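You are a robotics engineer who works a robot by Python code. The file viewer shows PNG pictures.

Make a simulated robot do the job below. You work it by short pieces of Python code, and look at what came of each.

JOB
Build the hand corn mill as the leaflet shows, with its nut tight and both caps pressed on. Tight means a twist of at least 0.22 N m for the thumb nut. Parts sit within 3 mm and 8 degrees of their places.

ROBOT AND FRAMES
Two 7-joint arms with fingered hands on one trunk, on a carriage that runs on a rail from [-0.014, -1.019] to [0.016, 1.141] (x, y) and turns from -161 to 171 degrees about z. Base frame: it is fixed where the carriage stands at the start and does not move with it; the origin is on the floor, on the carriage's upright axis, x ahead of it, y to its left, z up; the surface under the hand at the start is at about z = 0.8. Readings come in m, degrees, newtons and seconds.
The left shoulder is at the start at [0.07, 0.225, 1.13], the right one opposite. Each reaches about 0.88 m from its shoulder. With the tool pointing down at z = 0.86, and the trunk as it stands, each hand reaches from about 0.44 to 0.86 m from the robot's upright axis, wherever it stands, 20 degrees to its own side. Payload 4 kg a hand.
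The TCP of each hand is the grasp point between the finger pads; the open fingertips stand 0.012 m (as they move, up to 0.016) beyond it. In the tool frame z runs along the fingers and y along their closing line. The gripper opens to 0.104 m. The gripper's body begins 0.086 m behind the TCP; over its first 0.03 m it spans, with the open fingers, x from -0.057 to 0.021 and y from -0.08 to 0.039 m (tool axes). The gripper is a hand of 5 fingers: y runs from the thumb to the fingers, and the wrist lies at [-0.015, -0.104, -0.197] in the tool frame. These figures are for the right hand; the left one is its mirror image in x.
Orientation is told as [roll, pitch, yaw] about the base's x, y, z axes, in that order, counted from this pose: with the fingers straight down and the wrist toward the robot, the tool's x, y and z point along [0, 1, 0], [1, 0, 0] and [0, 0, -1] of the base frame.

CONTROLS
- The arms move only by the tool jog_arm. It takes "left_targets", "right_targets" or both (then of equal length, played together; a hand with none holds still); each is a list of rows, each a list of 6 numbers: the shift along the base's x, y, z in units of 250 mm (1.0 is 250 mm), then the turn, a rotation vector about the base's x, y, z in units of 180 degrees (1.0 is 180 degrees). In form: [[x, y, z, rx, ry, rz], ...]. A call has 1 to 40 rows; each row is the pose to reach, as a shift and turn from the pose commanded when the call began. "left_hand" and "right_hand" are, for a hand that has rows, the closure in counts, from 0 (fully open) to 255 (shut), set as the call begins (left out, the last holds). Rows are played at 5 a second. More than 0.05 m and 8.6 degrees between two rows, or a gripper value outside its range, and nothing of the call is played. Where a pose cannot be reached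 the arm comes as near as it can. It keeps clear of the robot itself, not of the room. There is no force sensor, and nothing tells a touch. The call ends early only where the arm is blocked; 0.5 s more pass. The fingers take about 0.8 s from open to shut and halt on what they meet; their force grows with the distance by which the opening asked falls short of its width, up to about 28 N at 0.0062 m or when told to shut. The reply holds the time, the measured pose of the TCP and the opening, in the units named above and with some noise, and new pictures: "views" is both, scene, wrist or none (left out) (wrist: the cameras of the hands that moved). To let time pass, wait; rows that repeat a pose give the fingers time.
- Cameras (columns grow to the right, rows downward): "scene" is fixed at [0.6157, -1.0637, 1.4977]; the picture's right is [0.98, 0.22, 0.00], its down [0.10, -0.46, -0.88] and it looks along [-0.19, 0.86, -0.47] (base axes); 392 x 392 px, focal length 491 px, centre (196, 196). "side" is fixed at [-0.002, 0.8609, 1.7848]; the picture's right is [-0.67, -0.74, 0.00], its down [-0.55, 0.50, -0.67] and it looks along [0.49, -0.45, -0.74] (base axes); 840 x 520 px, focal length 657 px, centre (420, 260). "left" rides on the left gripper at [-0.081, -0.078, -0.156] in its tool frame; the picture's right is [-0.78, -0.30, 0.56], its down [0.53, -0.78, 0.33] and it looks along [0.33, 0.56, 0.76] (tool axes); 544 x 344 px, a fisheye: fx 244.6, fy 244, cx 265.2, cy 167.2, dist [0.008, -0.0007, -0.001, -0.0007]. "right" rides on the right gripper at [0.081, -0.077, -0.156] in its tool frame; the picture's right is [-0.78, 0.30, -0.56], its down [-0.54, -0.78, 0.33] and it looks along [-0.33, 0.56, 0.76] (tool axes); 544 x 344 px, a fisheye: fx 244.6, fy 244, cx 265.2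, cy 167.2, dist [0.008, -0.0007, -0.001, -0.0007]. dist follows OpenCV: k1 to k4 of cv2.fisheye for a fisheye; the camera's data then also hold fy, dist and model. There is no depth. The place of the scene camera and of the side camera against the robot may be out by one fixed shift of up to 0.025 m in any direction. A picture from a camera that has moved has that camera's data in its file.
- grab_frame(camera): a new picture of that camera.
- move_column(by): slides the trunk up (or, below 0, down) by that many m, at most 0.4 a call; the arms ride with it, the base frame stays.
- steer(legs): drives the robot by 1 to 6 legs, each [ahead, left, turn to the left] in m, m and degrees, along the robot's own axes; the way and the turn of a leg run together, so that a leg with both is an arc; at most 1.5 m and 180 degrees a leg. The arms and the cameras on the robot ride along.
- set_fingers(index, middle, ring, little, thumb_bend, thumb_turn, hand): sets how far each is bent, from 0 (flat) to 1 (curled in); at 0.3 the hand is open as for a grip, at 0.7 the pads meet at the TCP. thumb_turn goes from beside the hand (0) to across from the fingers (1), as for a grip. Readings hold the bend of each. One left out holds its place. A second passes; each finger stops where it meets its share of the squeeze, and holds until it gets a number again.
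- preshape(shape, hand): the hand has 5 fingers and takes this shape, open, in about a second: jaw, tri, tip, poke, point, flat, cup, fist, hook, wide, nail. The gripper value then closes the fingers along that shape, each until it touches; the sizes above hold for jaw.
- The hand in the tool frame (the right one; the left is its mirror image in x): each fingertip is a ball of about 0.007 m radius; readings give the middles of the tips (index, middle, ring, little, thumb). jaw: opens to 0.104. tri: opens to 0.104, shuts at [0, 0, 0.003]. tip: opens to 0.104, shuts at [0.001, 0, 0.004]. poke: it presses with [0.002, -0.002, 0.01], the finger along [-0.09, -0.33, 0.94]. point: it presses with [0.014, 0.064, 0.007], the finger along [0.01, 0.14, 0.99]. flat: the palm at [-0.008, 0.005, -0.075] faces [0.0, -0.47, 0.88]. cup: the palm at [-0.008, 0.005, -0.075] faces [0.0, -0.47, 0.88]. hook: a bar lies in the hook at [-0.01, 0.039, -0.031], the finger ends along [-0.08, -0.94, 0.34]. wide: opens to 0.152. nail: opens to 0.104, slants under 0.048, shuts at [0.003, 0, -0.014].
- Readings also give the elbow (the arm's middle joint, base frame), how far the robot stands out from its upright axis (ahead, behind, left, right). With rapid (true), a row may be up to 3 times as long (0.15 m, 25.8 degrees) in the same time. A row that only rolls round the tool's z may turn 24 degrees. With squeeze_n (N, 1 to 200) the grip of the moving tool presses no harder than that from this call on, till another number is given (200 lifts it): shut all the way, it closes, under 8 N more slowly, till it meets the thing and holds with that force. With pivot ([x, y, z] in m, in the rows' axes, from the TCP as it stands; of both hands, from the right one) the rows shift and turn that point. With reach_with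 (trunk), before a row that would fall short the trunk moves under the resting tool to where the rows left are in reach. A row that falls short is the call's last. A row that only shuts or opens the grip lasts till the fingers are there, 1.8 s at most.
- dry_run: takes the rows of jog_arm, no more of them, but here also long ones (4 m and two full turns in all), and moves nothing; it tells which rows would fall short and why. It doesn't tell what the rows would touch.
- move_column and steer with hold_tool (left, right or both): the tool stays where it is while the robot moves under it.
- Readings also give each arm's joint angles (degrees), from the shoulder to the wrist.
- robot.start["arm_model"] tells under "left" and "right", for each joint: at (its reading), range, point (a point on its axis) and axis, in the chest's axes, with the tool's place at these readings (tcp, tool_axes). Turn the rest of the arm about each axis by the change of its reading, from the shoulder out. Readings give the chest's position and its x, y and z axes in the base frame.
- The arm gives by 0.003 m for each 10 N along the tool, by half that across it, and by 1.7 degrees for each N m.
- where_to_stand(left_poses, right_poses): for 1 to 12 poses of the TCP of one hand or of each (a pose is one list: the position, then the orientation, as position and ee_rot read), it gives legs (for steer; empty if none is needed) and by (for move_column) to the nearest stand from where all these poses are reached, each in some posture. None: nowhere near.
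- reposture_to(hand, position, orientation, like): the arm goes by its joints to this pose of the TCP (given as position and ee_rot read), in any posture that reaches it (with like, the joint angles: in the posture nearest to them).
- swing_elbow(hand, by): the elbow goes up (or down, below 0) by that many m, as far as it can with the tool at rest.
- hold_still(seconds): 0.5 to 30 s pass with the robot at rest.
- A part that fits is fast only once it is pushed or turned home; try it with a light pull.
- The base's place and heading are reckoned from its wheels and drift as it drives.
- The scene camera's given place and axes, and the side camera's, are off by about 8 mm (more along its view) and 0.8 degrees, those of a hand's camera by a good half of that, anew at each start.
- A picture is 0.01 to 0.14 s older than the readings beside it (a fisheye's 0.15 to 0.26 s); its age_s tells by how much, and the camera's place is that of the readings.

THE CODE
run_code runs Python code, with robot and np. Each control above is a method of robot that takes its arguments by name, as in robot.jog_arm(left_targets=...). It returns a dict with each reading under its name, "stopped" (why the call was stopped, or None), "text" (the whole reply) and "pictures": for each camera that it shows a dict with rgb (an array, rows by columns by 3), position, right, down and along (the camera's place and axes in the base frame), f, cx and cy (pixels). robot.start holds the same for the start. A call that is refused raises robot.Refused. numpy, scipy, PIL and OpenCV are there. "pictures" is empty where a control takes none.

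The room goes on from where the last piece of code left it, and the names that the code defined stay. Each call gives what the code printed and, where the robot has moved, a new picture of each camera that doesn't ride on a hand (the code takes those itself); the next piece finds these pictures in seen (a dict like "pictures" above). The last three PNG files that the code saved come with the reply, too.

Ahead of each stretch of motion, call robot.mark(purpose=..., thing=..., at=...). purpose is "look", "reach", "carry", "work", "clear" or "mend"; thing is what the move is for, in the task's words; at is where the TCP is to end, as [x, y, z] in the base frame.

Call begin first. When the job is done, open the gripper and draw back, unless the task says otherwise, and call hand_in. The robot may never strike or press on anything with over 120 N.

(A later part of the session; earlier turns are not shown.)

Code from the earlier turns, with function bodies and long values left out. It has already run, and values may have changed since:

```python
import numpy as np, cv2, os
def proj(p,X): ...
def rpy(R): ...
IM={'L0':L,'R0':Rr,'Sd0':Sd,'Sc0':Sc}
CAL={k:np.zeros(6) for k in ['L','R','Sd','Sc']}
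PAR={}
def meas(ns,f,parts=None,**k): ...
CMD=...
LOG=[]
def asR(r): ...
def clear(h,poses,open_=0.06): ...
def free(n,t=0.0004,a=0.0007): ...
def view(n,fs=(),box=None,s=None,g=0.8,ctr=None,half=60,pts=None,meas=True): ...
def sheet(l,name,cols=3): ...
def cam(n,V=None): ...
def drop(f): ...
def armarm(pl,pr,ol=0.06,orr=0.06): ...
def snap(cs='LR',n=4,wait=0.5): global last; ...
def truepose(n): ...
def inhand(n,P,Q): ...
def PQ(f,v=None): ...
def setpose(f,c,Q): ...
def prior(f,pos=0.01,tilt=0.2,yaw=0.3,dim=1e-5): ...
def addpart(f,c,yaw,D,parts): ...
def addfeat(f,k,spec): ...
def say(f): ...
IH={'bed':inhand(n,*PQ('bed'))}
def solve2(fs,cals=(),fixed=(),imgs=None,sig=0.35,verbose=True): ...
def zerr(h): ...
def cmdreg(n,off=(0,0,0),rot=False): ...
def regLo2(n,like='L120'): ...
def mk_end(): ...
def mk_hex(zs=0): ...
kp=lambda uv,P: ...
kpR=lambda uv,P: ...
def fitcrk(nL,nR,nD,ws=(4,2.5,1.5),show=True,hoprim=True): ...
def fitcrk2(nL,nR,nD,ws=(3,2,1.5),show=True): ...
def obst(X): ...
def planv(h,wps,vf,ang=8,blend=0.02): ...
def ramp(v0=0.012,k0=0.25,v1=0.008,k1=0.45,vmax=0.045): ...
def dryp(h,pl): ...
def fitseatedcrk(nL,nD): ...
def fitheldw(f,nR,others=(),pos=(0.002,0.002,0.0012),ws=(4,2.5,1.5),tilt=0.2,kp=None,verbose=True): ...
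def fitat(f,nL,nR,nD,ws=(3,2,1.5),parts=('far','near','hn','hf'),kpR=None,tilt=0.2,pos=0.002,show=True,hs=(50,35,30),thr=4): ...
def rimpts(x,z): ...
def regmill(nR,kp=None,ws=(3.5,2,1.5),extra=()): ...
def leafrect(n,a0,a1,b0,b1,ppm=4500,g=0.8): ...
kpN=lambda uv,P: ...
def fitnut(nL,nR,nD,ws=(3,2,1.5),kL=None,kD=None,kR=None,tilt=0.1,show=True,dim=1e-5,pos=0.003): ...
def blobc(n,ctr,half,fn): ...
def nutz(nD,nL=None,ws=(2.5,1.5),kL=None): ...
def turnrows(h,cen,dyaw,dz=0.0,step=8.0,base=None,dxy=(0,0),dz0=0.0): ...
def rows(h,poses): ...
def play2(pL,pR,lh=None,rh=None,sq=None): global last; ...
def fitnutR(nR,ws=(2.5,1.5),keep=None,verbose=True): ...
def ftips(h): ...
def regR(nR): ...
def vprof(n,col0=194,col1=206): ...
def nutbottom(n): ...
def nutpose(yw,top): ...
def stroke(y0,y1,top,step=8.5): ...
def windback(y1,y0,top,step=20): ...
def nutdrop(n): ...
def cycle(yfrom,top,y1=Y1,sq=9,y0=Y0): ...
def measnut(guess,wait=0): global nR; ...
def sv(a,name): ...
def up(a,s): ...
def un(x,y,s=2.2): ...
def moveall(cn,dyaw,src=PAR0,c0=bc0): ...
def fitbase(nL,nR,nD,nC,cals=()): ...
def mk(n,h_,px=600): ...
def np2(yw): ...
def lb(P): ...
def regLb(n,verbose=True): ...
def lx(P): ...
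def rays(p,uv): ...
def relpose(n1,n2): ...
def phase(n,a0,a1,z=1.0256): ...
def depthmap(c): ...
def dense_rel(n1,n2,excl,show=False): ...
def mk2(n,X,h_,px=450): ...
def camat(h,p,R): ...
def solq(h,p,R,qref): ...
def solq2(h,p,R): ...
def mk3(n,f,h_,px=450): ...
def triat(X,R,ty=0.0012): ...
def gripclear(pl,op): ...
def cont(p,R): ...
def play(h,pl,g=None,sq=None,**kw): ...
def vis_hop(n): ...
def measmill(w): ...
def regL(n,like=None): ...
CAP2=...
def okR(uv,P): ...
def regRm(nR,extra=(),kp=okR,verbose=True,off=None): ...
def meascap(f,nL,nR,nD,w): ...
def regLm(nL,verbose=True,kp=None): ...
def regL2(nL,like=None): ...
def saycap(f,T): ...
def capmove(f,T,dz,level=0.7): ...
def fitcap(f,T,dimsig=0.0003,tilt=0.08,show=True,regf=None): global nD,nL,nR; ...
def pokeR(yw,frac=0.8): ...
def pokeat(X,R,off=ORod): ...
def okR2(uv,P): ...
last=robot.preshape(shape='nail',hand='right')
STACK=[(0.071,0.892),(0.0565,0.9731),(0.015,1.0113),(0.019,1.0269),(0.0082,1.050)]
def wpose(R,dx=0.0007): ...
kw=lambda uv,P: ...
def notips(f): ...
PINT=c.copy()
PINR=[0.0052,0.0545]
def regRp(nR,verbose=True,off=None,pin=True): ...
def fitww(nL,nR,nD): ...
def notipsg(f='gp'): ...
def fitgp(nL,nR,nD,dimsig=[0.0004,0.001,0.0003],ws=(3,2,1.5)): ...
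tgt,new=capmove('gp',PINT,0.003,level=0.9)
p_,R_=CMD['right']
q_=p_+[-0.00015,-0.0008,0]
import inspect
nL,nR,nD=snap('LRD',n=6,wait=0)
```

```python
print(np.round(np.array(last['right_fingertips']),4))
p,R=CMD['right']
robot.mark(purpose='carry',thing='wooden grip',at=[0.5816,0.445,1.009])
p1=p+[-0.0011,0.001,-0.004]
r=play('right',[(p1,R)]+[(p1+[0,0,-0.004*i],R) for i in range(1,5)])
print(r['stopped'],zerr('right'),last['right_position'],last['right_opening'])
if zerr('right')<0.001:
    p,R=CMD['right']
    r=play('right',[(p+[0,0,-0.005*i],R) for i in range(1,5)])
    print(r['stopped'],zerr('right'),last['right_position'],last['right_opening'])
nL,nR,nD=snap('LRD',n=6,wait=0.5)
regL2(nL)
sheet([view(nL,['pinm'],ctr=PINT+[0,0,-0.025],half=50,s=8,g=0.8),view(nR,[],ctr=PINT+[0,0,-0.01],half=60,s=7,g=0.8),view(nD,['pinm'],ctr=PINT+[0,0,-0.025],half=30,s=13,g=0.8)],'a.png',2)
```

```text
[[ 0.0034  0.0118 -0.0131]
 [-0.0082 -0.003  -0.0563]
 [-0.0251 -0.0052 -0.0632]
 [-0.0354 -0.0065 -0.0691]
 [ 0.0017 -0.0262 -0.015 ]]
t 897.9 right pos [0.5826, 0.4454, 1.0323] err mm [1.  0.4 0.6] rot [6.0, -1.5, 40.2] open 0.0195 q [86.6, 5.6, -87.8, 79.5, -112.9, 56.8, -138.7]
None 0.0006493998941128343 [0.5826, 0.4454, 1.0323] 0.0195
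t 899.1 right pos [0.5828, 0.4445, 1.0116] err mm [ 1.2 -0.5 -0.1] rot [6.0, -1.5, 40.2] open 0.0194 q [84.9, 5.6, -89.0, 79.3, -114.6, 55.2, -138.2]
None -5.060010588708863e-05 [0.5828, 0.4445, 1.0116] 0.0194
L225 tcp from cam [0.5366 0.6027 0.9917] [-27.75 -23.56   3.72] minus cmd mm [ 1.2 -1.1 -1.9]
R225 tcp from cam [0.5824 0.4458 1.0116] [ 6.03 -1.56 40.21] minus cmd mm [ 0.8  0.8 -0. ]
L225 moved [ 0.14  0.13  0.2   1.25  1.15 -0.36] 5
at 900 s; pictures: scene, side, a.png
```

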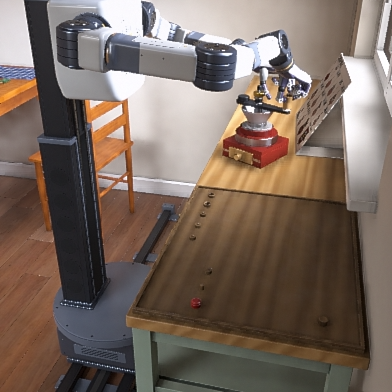

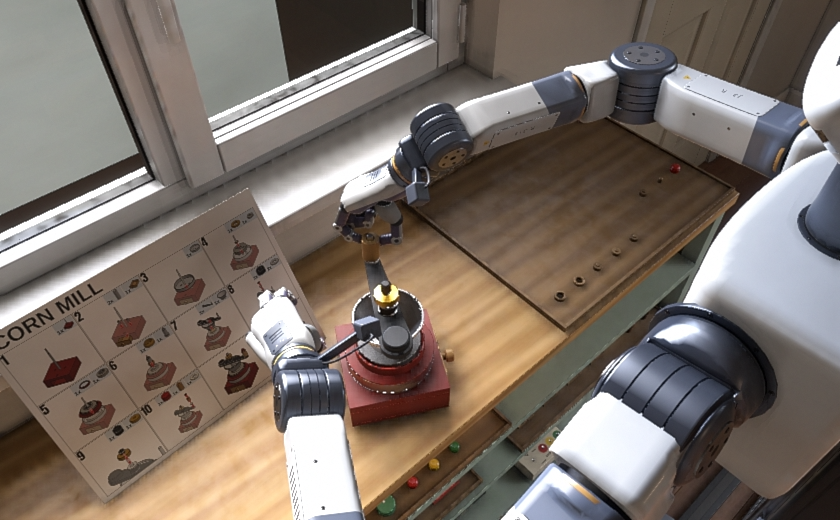

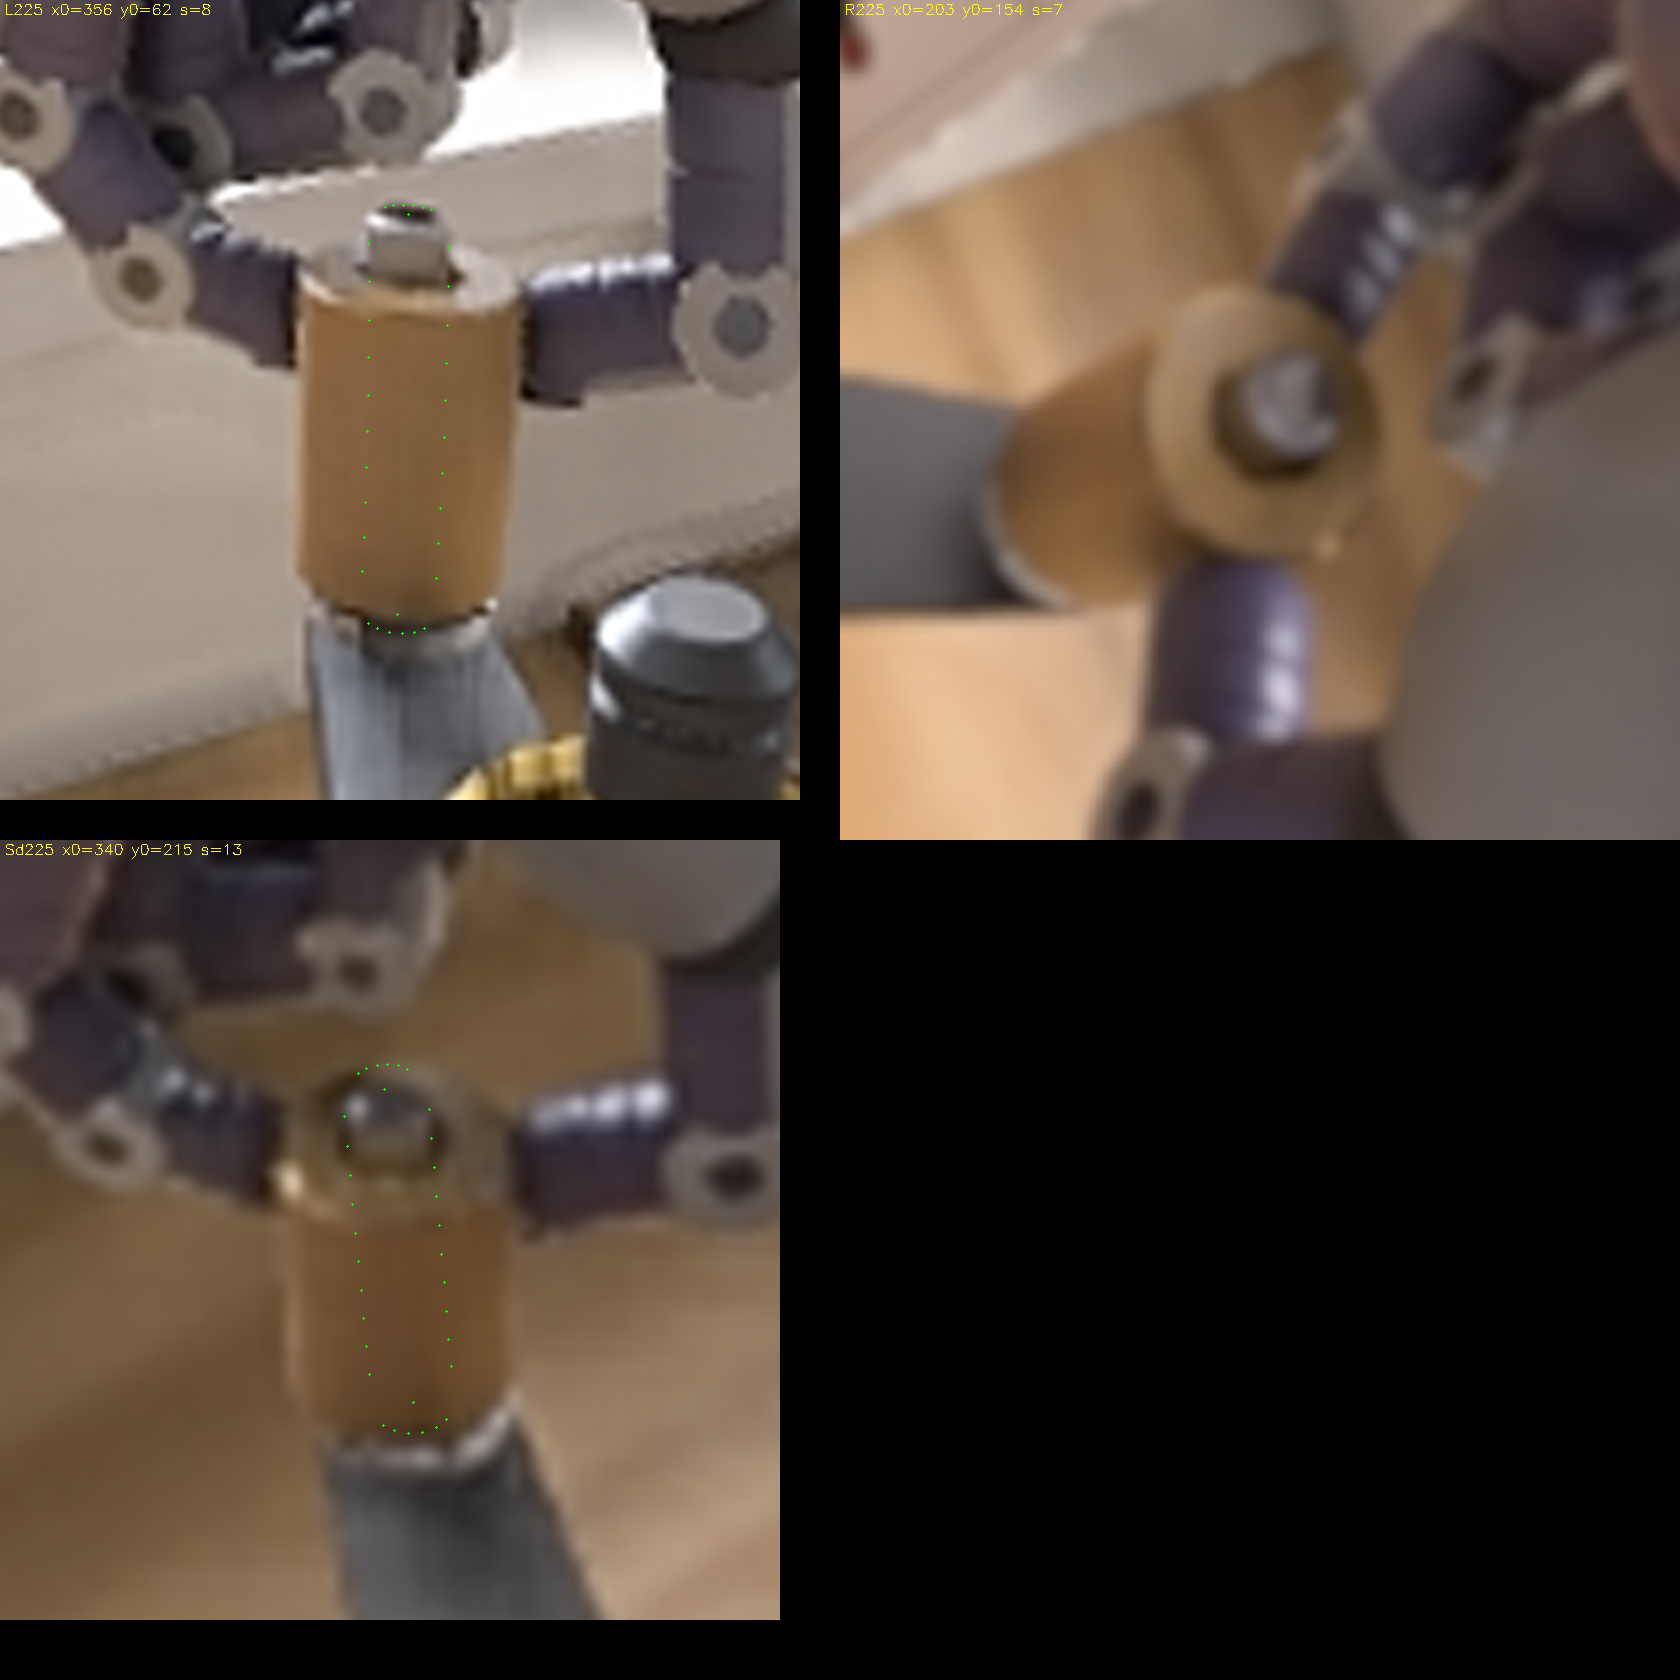

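```python
print(CAP2.keys()); say('rd'); say('bk'); print(STACK,PINR)
print(IH.keys(), np.round(IH['bk'][0]*1000,1) if 'bk' in IH else None)
```

```text
dict_keys(['ftop', 'near', 'sil', 'gr', 'sh', 'cc', 'bc'])
rd c [ 0.4541 -0.3141  0.8254] from rod mm [ -25.5 -806. ] axis deg [-0.  0.] yaw -0.0 {'r': np.float64(9.5), 'h': np.float64(15.1)}
bk c [0.4793 0.4928 1.0498] from rod mm [-0.3  0.8] axis deg [1.4 1.8] yaw 0.0 {'r': np.float64(8.2), 'h': np.float64(15.8), 'rt': np.float64(4.9), 'g': np.float64(6.6)}
[(0.071, 0.892), (0.0565, 0.9731), (0.015, 1.0113), (0.019, 1.0269), (0.0082, 1.05)] [0.0052, 0.0545]
dict_keys(['bed', 'bw', 'run', 'ring', 'slv', 'col', 'hop', 'crk', 'wA', 'sp', 'wB', 'nt', 'ww', 'gp']) None
at 900 s; pictures: none, as the robot has not moved
```

```python
c=PQ('rd')[0]
L_=[]
for n in IM:
    if n[0]=='R' and n[1:].isdigit() and int(n[1:])>185:
        p_=cam(n); u=proj(p_,c)[0]; d=np.linalg.norm(p_['position']-c)
        if 20<u[0]<524 and 20<u[1]<324 and d<0.5: L_.append((round(d,3),n,np.round(u),np.round(IM[n]['cmd'][0],4),np.round(rpy(IM[n]['cmd'][1]),1)))
for l in sorted(L_,key=lambda x:x[0]): print(l)
ns=[l[1] for l in sorted(L_,key=lambda x:x[0])[:4]]
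sheet([view(n,['rd'],ctr=c-[0,0,0.007],half=25,s=16,g=0.8) for n in ns],'a.png',2)
print({k:(v if not callable(v) else 'f') for k,v in CAP2.items()})
```

```text
(np.float64(0.188), 'R211', array([191.,  80.]), array([ 0.3494, -0.2582,  0.8307]), array([-15.,   0., -90.]))
(np.float64(0.189), 'R213', array([187.,  74.]), array([ 0.3461, -0.2567,  0.7999]), array([  0.,   0., -90.]))
(np.float64(0.195), 'R212', array([185.,  79.]), array([ 0.346 , -0.2559,  0.8088]), array([  0.,   0., -90.]))
(np.float64(0.207), 'R214', array([182.,  96.]), array([ 0.3511, -0.2567,  0.8259]), array([  0.,   0., -90.]))
(np.float64(0.339), 'R191', array([389., 296.]), array([ 0.4286, -0.1005,  0.8213]), array([ 0.,  0., 10.]))
(np.float64(0.339), 'R192', array([389., 296.]), array([ 0.4286, -0.1005,  0.8213]), array([ 0.,  0., 10.]))
(np.float64(0.347), 'R193', array([377., 298.]), array([ 0.4286, -0.1005,  0.8413]), array([ 0.,  0., 10.]))
(np.float64(0.347), 'R194', array([377., 298.]), array([ 0.4286, -0.1005,  0.8413]), array([ 0.,  0., 10.]))
(np.float64(0.347), 'R195', array([377., 298.]), array([ 0.4286, -0.1005,  0.8413]), array([ 0.,  0., 10.]))
(np.float64(0.347), 'R196', array([377., 298.]), array([ 0.4286, -0.1005,  0.8413]), array([ 0.,  0., 10.]))
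(np.float64(0.347), 'R197', array([377., 298.]), array([ 0.4286, -0.1005,  0.8413]), array([ 0.,  0., 10.]))
(np.float64(0.353), 'R190', array([371., 295.]), array([ 0.4272, -0.1013,  0.8493]), array([ 0.,  0., 10.]))
(np.float64(0.382), 'R219', array([415., 311.]), array([ 0.3846, -0.0503,  0.8269]), array([ 4.,  0., 20.]))
(np.float64(0.392), 'R220', array([398., 314.]), array([ 0.3866, -0.0503,  0.8529]), array([ 4.,  0., 20.]))
(np.float64(0.395), 'R218', array([399., 311.]), array([ 0.382 , -0.0502,  0.8539]), array([ 4.,  0., 20.]))
{'ftop': ('circ', '0,0,0,rt', 16), 'near': ('near', '0,0,-h+0.0002,r-0.0002', 12, 72), 'sil': ('sil', '0,0,-h+0.0035,-h+0.0006,r', 3), 'gr': ('near', '0,0,-g,r', 8, 45), 'sh': ('circ', '0,0,-0.0035,r', 16), 'cc': ('pt', '0,0,0'), 'bc': ('pt', '0,0,-h')}
at 900 s; pictures: a.png
```

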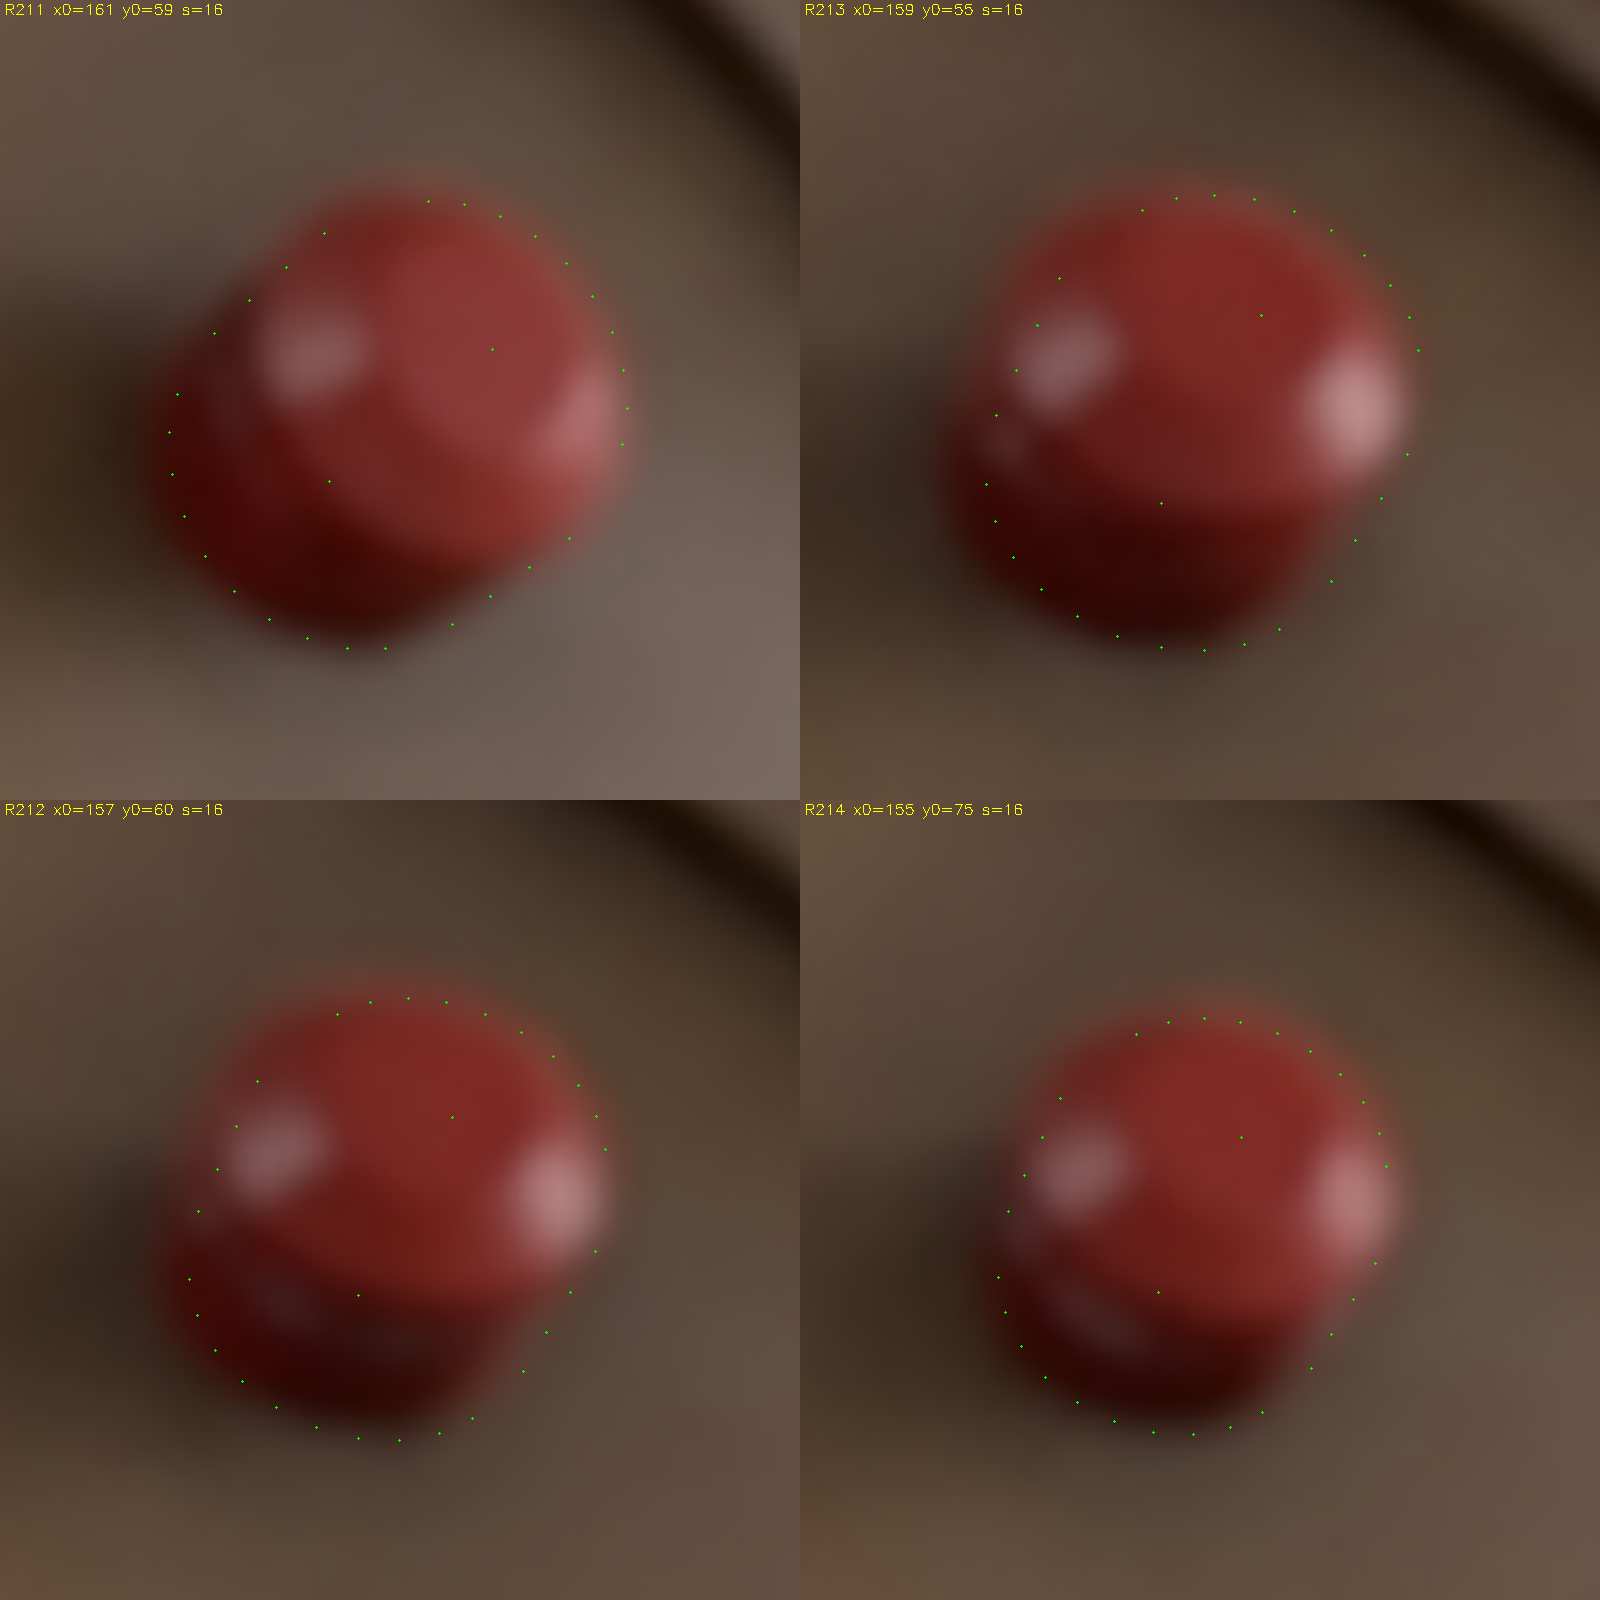

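```python
addpart('rd',[0.4541,-0.3138,0.8114+0.0158],0,{'r':0.0095,'h':0.0158,'rt':0.0057,'g':0.0066},CAP2)
ns=['R211','R212','R213','R214']
for n in ns: print(n,np.round((IM[n]['cmd'][0]-truepose(n)[0])*1000,1))
def fitrd(ns,ws=(3,2,1.5),cals=(),dim=[0.0005,0.0003,0.0005,1e-5]):
    prior('rd',[0.004,0.004,0.0002],1e-4,1e-5,dim)
    for w in ws:
        drop('rd'); meas(ns,'rd',['ftop','near','sil'],w=w,thr=2); solve2(['rd'],list(cals),imgs=ns,verbose=(w==ws[-1]))
    say('rd')
fitrd(['R211'])
c=PQ('rd')[0]
sheet([view(n,['rd'],ctr=c-[0,0,0.007],half=25,s=16,g=0.8) for n in ns],'a.png',2)
for yw in (-90,-70,-55,-40,-30,-20):
    R=asR([4,0,yw]); s=cont([0.454,-0.314,0.803],asR([0,0,yw])); print(yw,round(s[0],1),np.round(s[1]),np.round(s[2],2))
print([ (np.round(rpy(l[1]['right'][1]),1),np.round(l[1]['right'][0],4)) for l in LOG[-40:]])
```

```text
R211 [-1.8  1.7  2.1]
R212 [-2.5  0.8  0.5]
R213 [-2.5  0.8 -1. ]
R214 [-2.   0.8  0.5]
rd [ 454.9 -312.9  827.2    0.    -0.    -0. ] +- [0.1 0.2 0.2 0.1 0.1 0. ]
{('R211', 'rd'): (31, 0.14)}
rd c [ 0.4549 -0.3129  0.8272] from rod mm [ -24.8 -804.9] axis deg [-0. -0.] yaw -0.0 {'r': np.float64(9.6), 'h': np.float64(16.0), 'rt': np.float64(6.9), 'g': np.float64(6.6)}
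-90 32.4 [  72.   72. -111.   85. -132.   69.  -54.] [ 0.19 -0.26  1.2 ]
-70 23.1 [  72.   77. -112.   90. -141.   57.  -66.] [ 0.16 -0.27  1.21]
-55 18.3 [  85.   79. -129.   91. -145.   45.  -73.] [ 0.15 -0.27  1.22]
-40 18.1 [  -3.   78.  -27.   91. -146.   42. -106.] [ 0.09 -0.27  1.16]
-30 24.5 [ -16.   71.   -6.   89. -139.   39. -130.] [ 0.06 -0.26  1.13]
-20 34.9 [ -10.   80.  -22.   87. -129.   26. -136.] [ 0.08 -0.28  1.17]
[(array([ 20., -15.,  45.]), array([0.48, 0.32, 0.96])), (array([ 20., -15.,  45.]), array([0.48, 0.32, 0.96])), (array([ 20., -15.,  45.]), array([0.48, 0.32, 0.96])), (array([ 0.,  0., 30.]), array([ 0.4274, -0.1017,  0.8493])), (array([ 0.,  0., 10.]), array([ 0.4272, -0.1013,  0.8493])), (array([ 0.,  0., 10.]), array([ 0.4286, -0.1005,  0.8213])), (array([ 0.,  0., 10.]), array([ 0.4286, -0.1005,  0.8213])), (array([ 0.,  0., 10.]), array([ 0.4286, -0.1005,  0.8413])), (array([ 0.,  0., 25.]), array([0.4794, 0.4866, 1.0647])), (array([ 2.5,  1.2, 25. ]), array([0.4767, 0.488 , 1.0521])), (array([ 2.5,  1.2, 25. ]), array([0.4765, 0.4883, 1.0461])), (array([ 2.5,  1.2, 25. ]), array([0.4768, 0.4883, 1.0406])), (array([ 2.5,  1.2, 25. ]), array([0.4768, 0.4883, 1.0366])), (array([ 2.5,  1.2, 25. ]), array([0.4768, 0.4883, 1.0451])), (array([  4.3, -15.4,  24.4]), array([0.4803, 0.4886, 1.0837])), (array([  4.3, -15.4,  24.4]), array([0.4791, 0.4895, 1.0477])), (array([  4.3, -15.4,  24.4]), array([0.4791, 0.4895, 1.0417])), (array([ 4.,  0., 25.]), array([0.481 , 0.4904, 1.0759])), (array([ 4.,  0., 25.]), array([0.481 , 0.4904, 1.0259])), (array([ 4.,  0., 25.]), array([0.481 , 0.4904, 1.0234])), (array([ 4.,  0., 25.]), array([0.481 , 0.4904, 1.0294])), (array([-15.,   0., -90.]), array([ 0.3494, -0.2582,  0.8307])), (array([  0.,   0.,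 -90.]), array([ 0.346 , -0.2559,  0.8088])), (array([  0.,   0., -90.]), array([ 0.3461, -0.2567,  0.7999])), (array([  0.,   0., -90.]), array([ 0.3461, -0.2567,  0.7999])), (array([  0.,   0., -90.]), array([ 0.3511, -0.2567,  0.8259])), (array([ 5.,  0., 40.]), array([0.5777, 0.4441, 1.043 ])), (array([ 5.,  0., 40.]), array([0.5775, 0.4447, 1.0255])), (array([ 5.,  0., 40.]), array([0.5775, 0.4447, 1.0035])), (array([ 5.,  0., 40.]), array([0.5775, 0.4447, 0.983 ])), (array([ 5.,  0., 40.]), array([0.5775, 0.4447, 0.983 ])), (array([ 4.,  0., 20.]), array([ 0.382 , -0.0502,  0.8539])), (array([ 4.,  0., 20.]), array([ 0.3846, -0.0503,  0.8269])), (array([ 4.,  0., 20.]), array([ 0.3846, -0.0503,  0.8269])), (array([ 4.,  0., 20.]), array([ 0.3866, -0.0503,  0.8529])), (array([ 4.3,  0. , 40. ]), array([0.5804, 0.445 , 1.0721])), (array([ 6.1, -1.6, 40. ]), array([0.5828, 0.4448, 1.0602])), (array([ 6.1, -1.6, 40. ]), array([0.5827, 0.444 , 1.0517])), (array([ 6.1, -1.6, 40. ]), array([0.5816, 0.445 , 1.0317])), (array([ 6.1, -1.6, 40. ]), array([0.5816, 0.445 , 1.0117]))]
at 900 s; pictures: a.png
```

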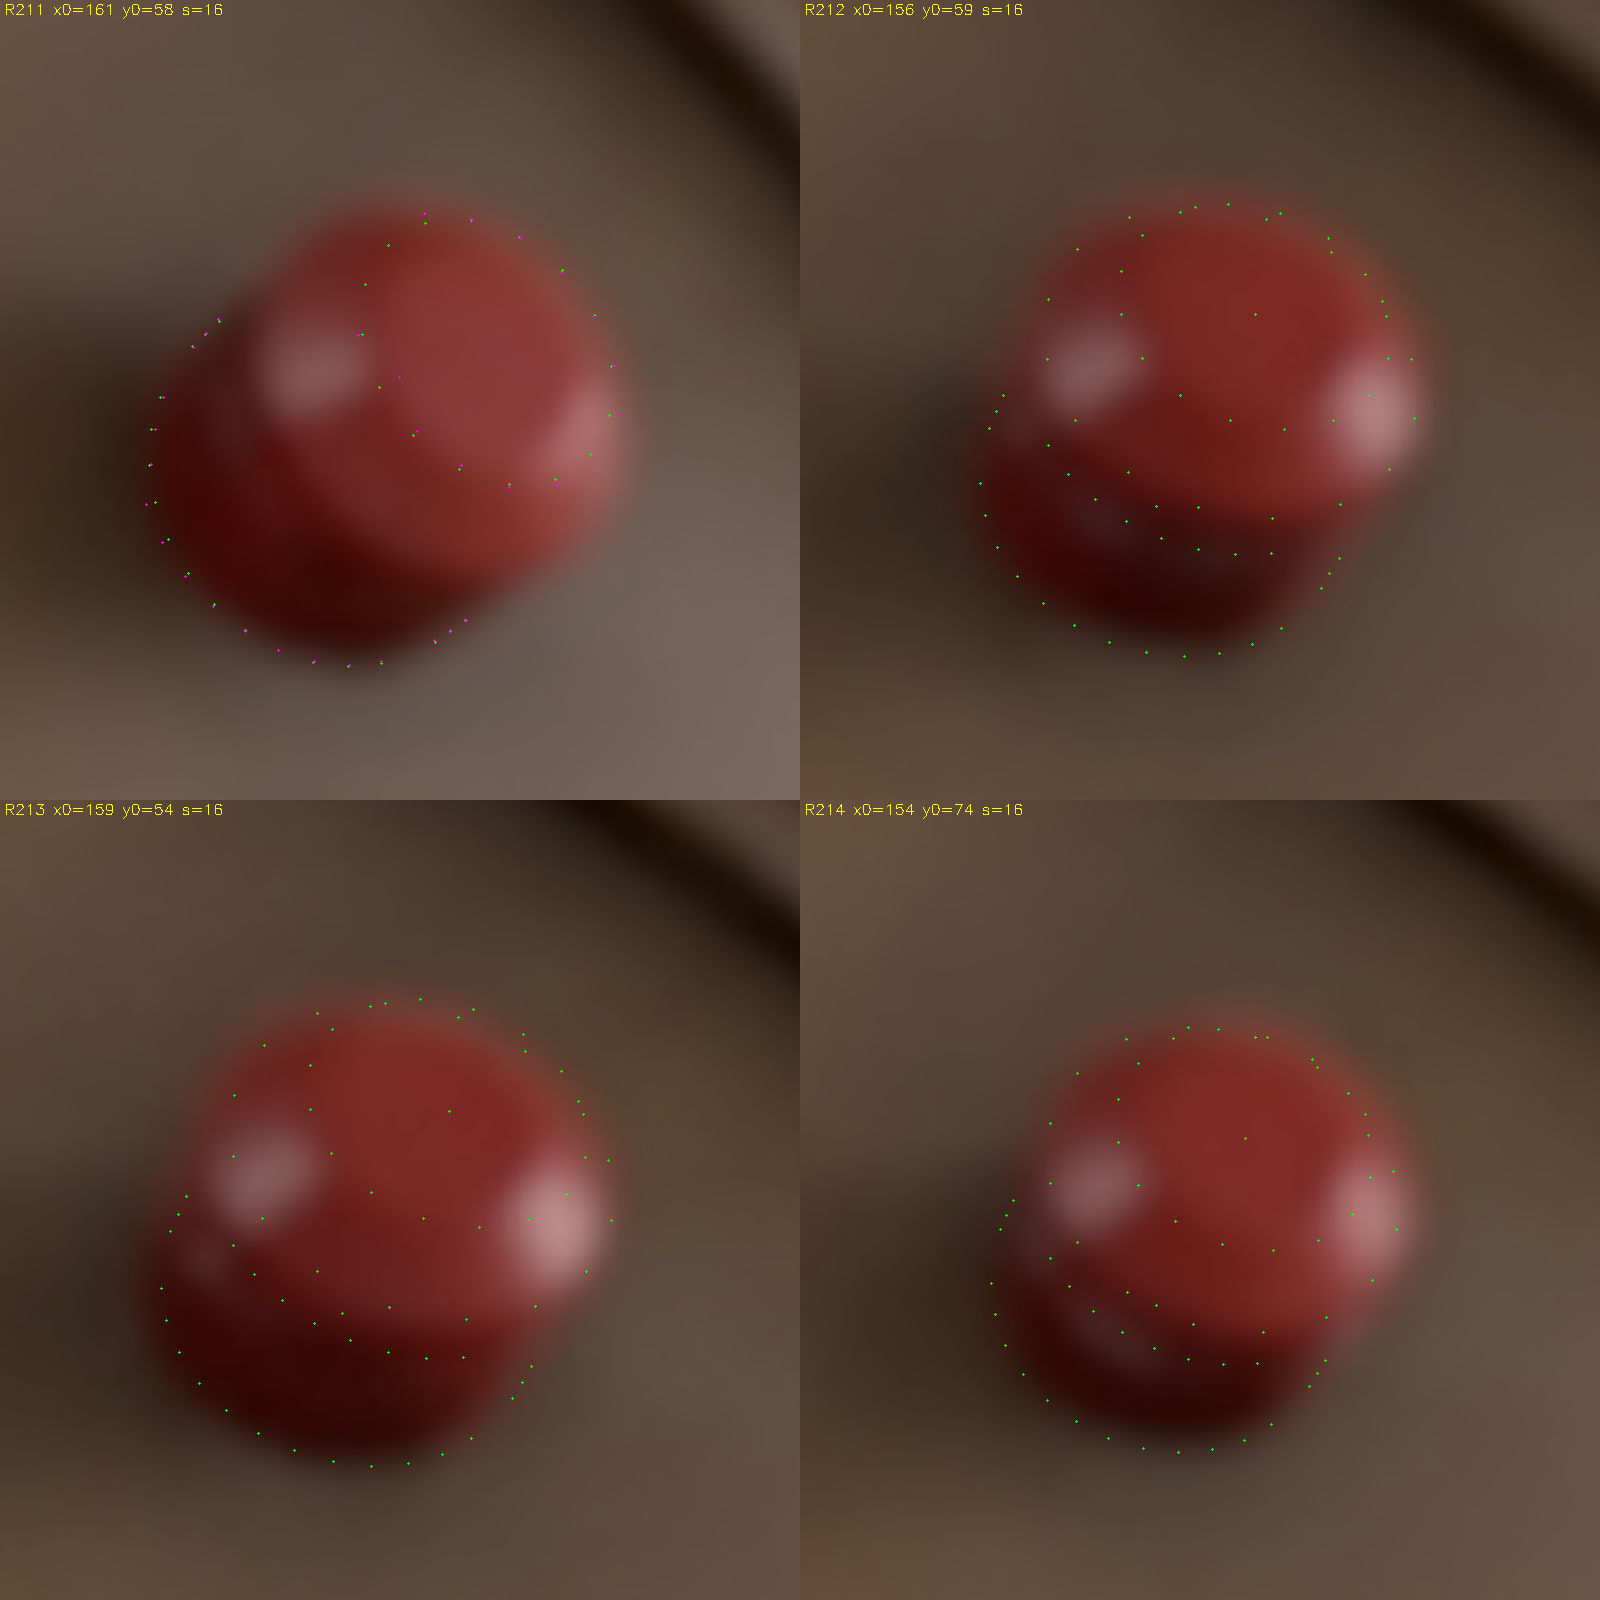

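```python
p,R=CMD['right']
Rrd=asR([4,0,-25]); crd=PQ('rd')[0]
def rdP(c,R,z,off): 
    q=np.array(c)-R@np.array([0.0023,-0.0008,-0.0145])+off; q[2]=z; return q
hov=rdP(crd,Rrd,0.836,np.array([-0.0015,0.0,0]))
pdn=p+[0,0,-0.004]; ty=R@[0,1,0]; ty[2]=0
sv_=CMD['right']; 
pre=[(pdn,R),(pdn-0.002*ty,R),(pdn-0.0045*ty+[0,0,0.002],R)]
CMD['right']=pre[-1]
W=[(pre[-1][0]+[0,0,0.06],R),([0.575,0.33,1.075],[5,0,28]),([0.53,0.02,1.0],[4,0,-2]),([hov[0],hov[1],0.885],Rrd),(hov,Rrd)]
plG=planv('right',W,ramp(0.008,0.35,0.01,0.45,0.048),ang=8,blend=0.025)
CMD['right']=sv_
print(len(pre+plG)); dryp('right',pre+plG); print(clear('right',plG[3:],0.026)); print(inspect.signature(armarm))
```

```text
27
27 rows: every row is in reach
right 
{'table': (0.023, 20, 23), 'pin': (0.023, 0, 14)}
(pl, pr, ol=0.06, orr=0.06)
at 900 s; pictures: scene, side
```

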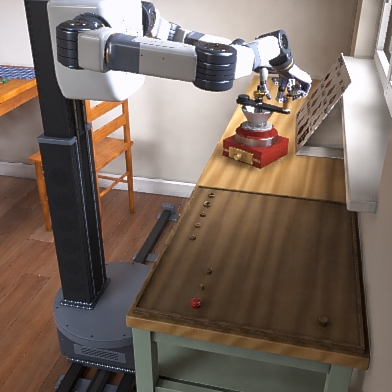

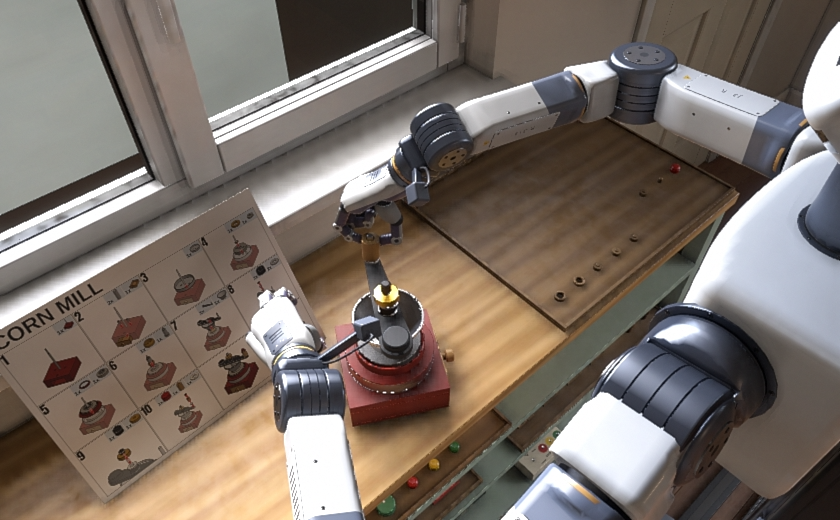

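```python
r=play('right',[pre[0]])
print('zerr',zerr('right'))
robot.mark(purpose='clear',thing='wooden grip',at=list(np.round(pre[0][0],4)))
r=play('right',[pre[0]],g=138)
print(ftips('right'))
if last['right_opening']>0.04:
    robot.mark(purpose='reach',thing='red cap',at=list(np.round(hov,4)))
    W=[(pre[0][0]-0.003*ty+[0,0,0.008],R),(pre[0][0]-0.003*ty+[0,0,0.06],R)]+W[1:]
    plG=planv('right',W,ramp(0.008,0.35,0.01,0.45,0.048),ang=8,blend=0.02)
    r=play('right',plG)
nL,nR,nD=snap('LRD',n=6,wait=0.5)
regL2(nL); cmdreg(nR,[-0.0015,0,0])
sheet([view(nL,['pinm'],ctr=PINT+[0,0,-0.025],half=50,s=8,g=0.8),view(nR,['rd'],ctr=crd,half=60,s=7,g=0.8),view(nD,['pinm'],ctr=PINT+[0,0,-0.025],half=30,s=13,g=0.8)],'a.png',2)
```

```text
t 900.3 right pos [0.5824, 0.4446, 1.0078] err mm [ 0.8 -0.4  0.1] rot [6.1, -1.5, 40.2] open 0.0195 q [84.6, 5.6, -89.2, 79.2, -114.8, 54.9, -138.2]
zerr 0.00014939989411288934
t 901.7 right pos [0.5823, 0.4461, 1.008] err mm [0.7 1.1 0.3] rot [6.1, -1.5, 40.2] open 0.0488 q [84.6, 5.6, -89.3, 79.3, -114.9, 54.8, -138.1]
[[1.0, 31.4, -14.5], [-7.8, -4.4, -47.5], [1.1, -31.6, -14.0]]
t 906.9 right pos [0.4542, -0.3155, 0.8359] err mm [ 0.7 -1.1 -0.1] rot [4.3, 0.0, -24.7] open 0.0486 q [61.1, 90.5, -97.5, 91.2, -124.8, 21.6, -124.4]
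L226 tcp from cam [0.5367 0.6026 0.9918] [-27.75 -23.56   3.72] minus cmd mm [ 1.3 -1.2 -1.8]
R226 tcp from cam [ 0.4536 -0.3157  0.8364] [  4.22  -0.08 -24.78] minus cmd mm [ 0.1 -1.3  0.4]
L226 moved [ 0.04  0.29  0.25  0.69  0.85 -0.34] 5
at 907 s; pictures: scene, side, a.png
```

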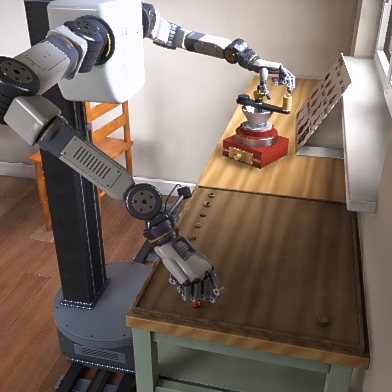

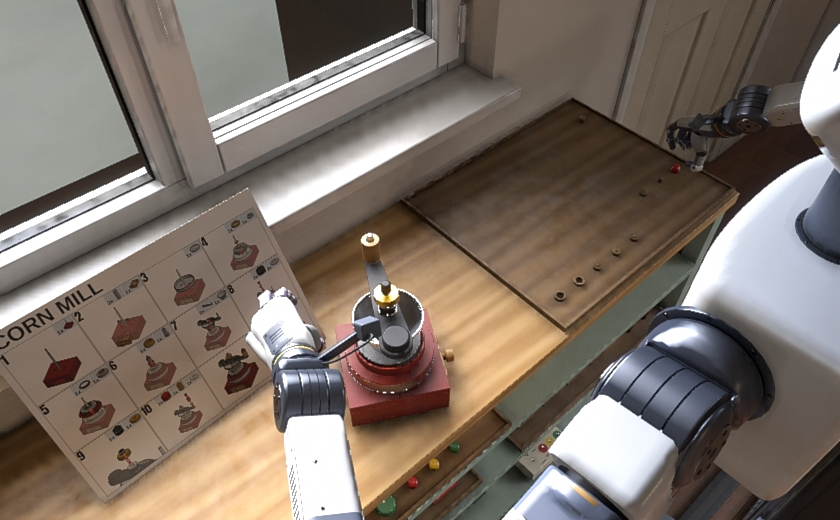

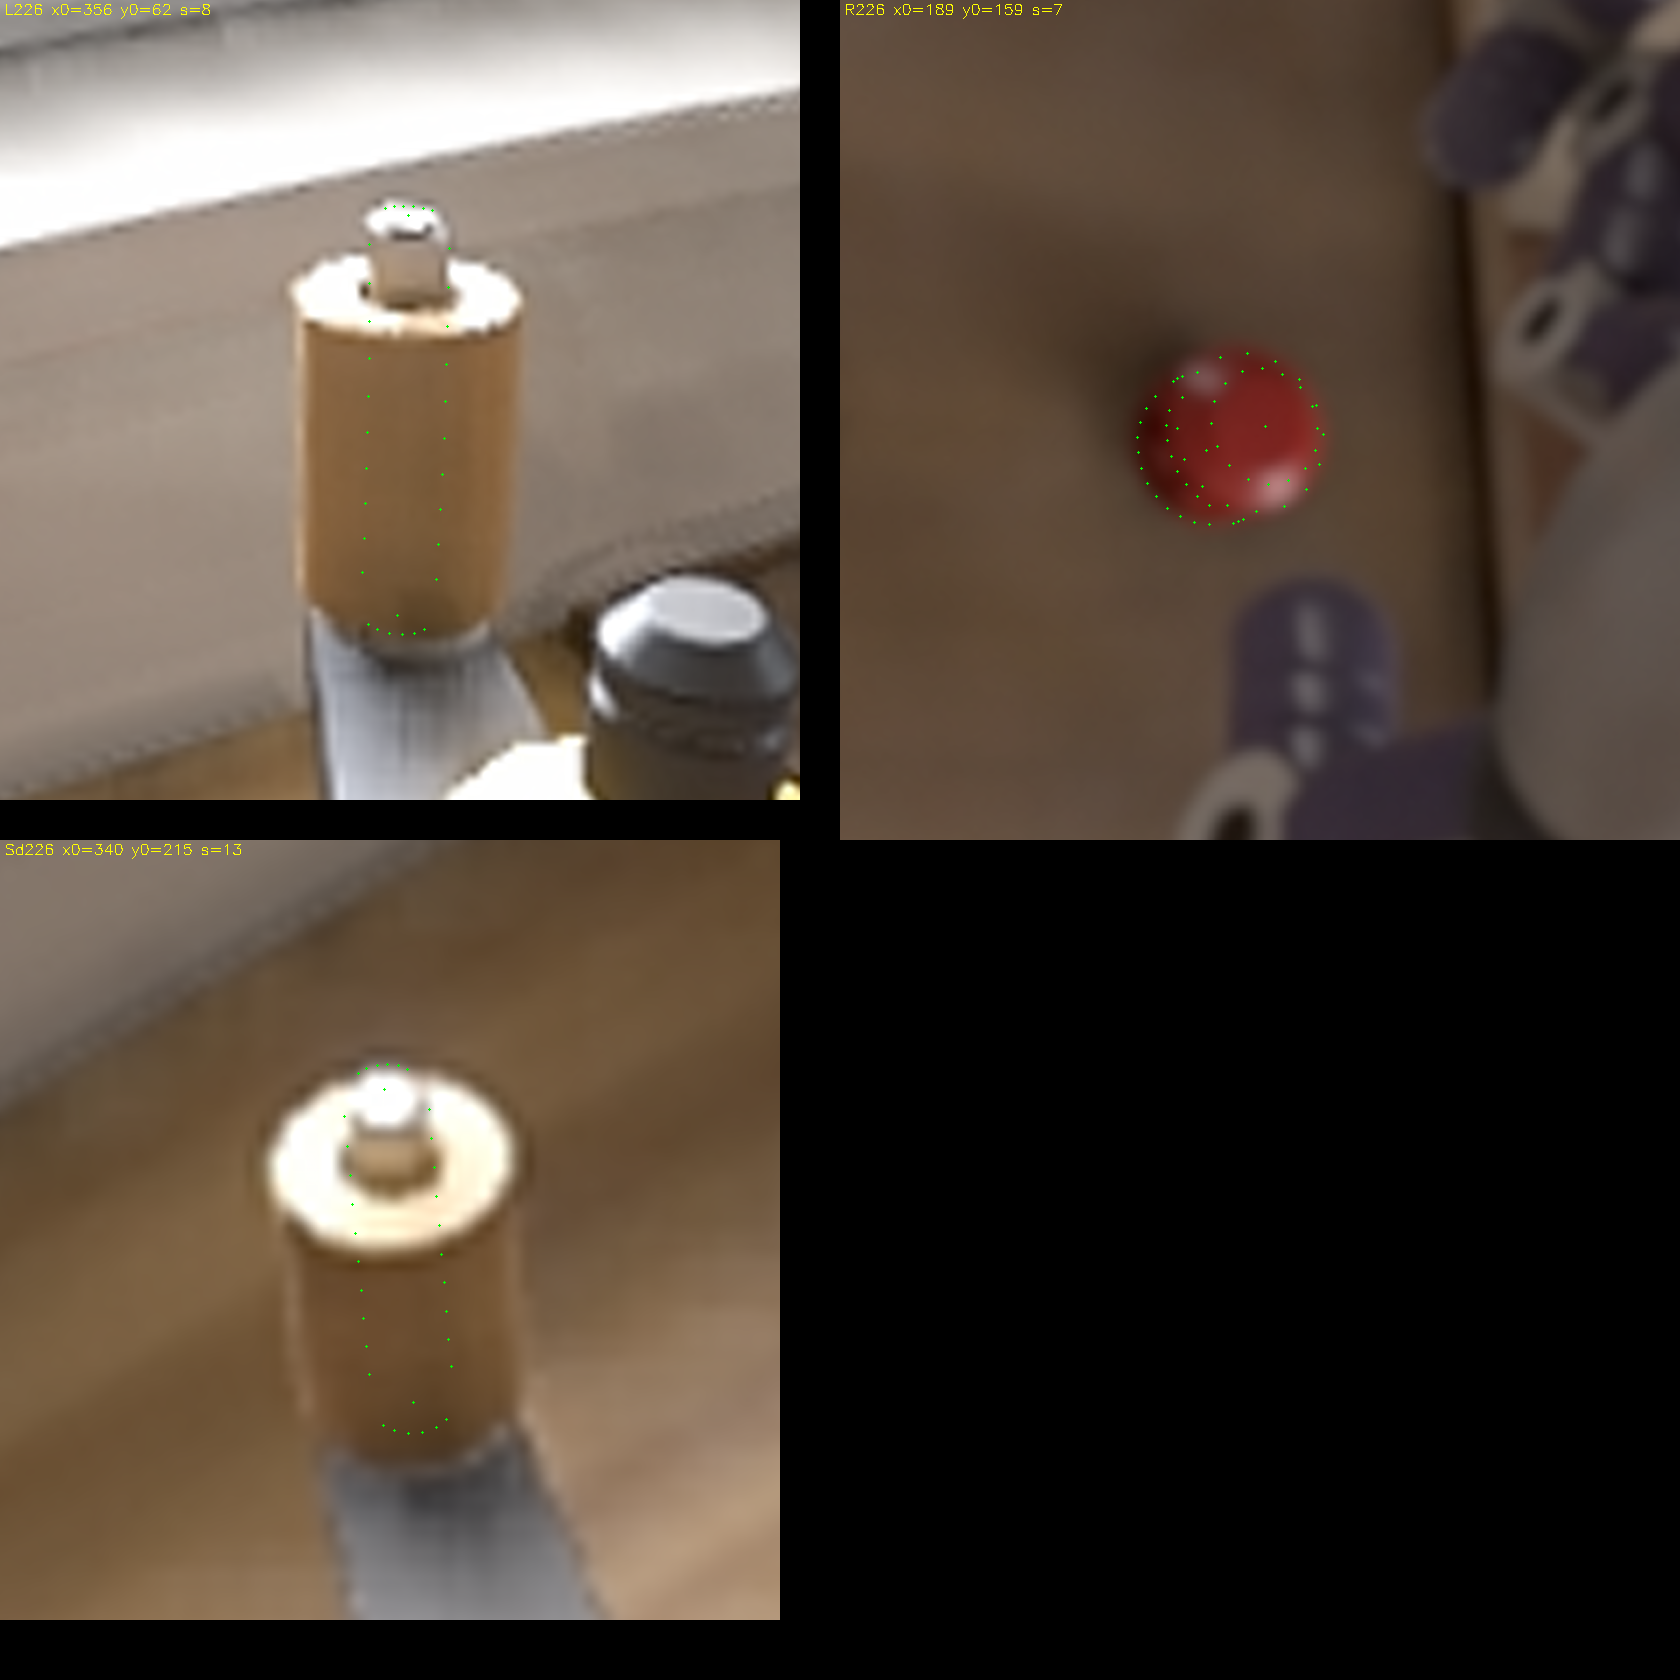

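```python
cmdreg(nR,[-0.0015,0,0]); free(nR,0.002,0.003)
CAL[nR][:]=CAL[nR]
addfeat('rd','shf',('far','0,0,-0.003,r+0.0003',10,100))
prior('rd',[0.004,0.004,0.0002],1e-4,1e-5,1e-5)
for w in(3,2,1.5):
    drop('rd'); meas([nR],'rd',['shf','near'],w=w,thr=2); solve2(['rd'],[],imgs=[nR],verbose=(w==1.5))
say('rd'); print('in hand',np.round(inhand(nR,*PQ('rd'))[0]*1000,1))
c=PQ('rd')[0]; tgt=rdP(c-[0,0,0.0105],Rrd,0.8028,np.array([-0.0015,0,0])); print(tgt,np.round((tgt-CMD['right'][0])*1000,1))
sheet([view(nR,['rd'],ctr=crd,half=25,s=16,g=0.8)],'a.png',1)
```

```text
rd [ 455.2 -312.2  827.2    0.    -0.    -0. ] +- [0.1 0.1 0.2 0.1 0.1 0. ]
{('R226', 'rd'): (21, 0.11)}
rd c [ 0.4552 -0.3122  0.8272] from rod mm [ -24.4 -804.1] axis deg [-0. -0.] yaw -0.0 {'r': np.float64(9.6), 'h': np.float64(16.0), 'rt': np.float64(6.9), 'g': np.float64(6.6)}
in hand [ 1.5 -0.8  8.9]
[ 0.4539 -0.3137  0.8028] [  0.4   0.8 -33.2]
at 907 s; pictures: a.png
```

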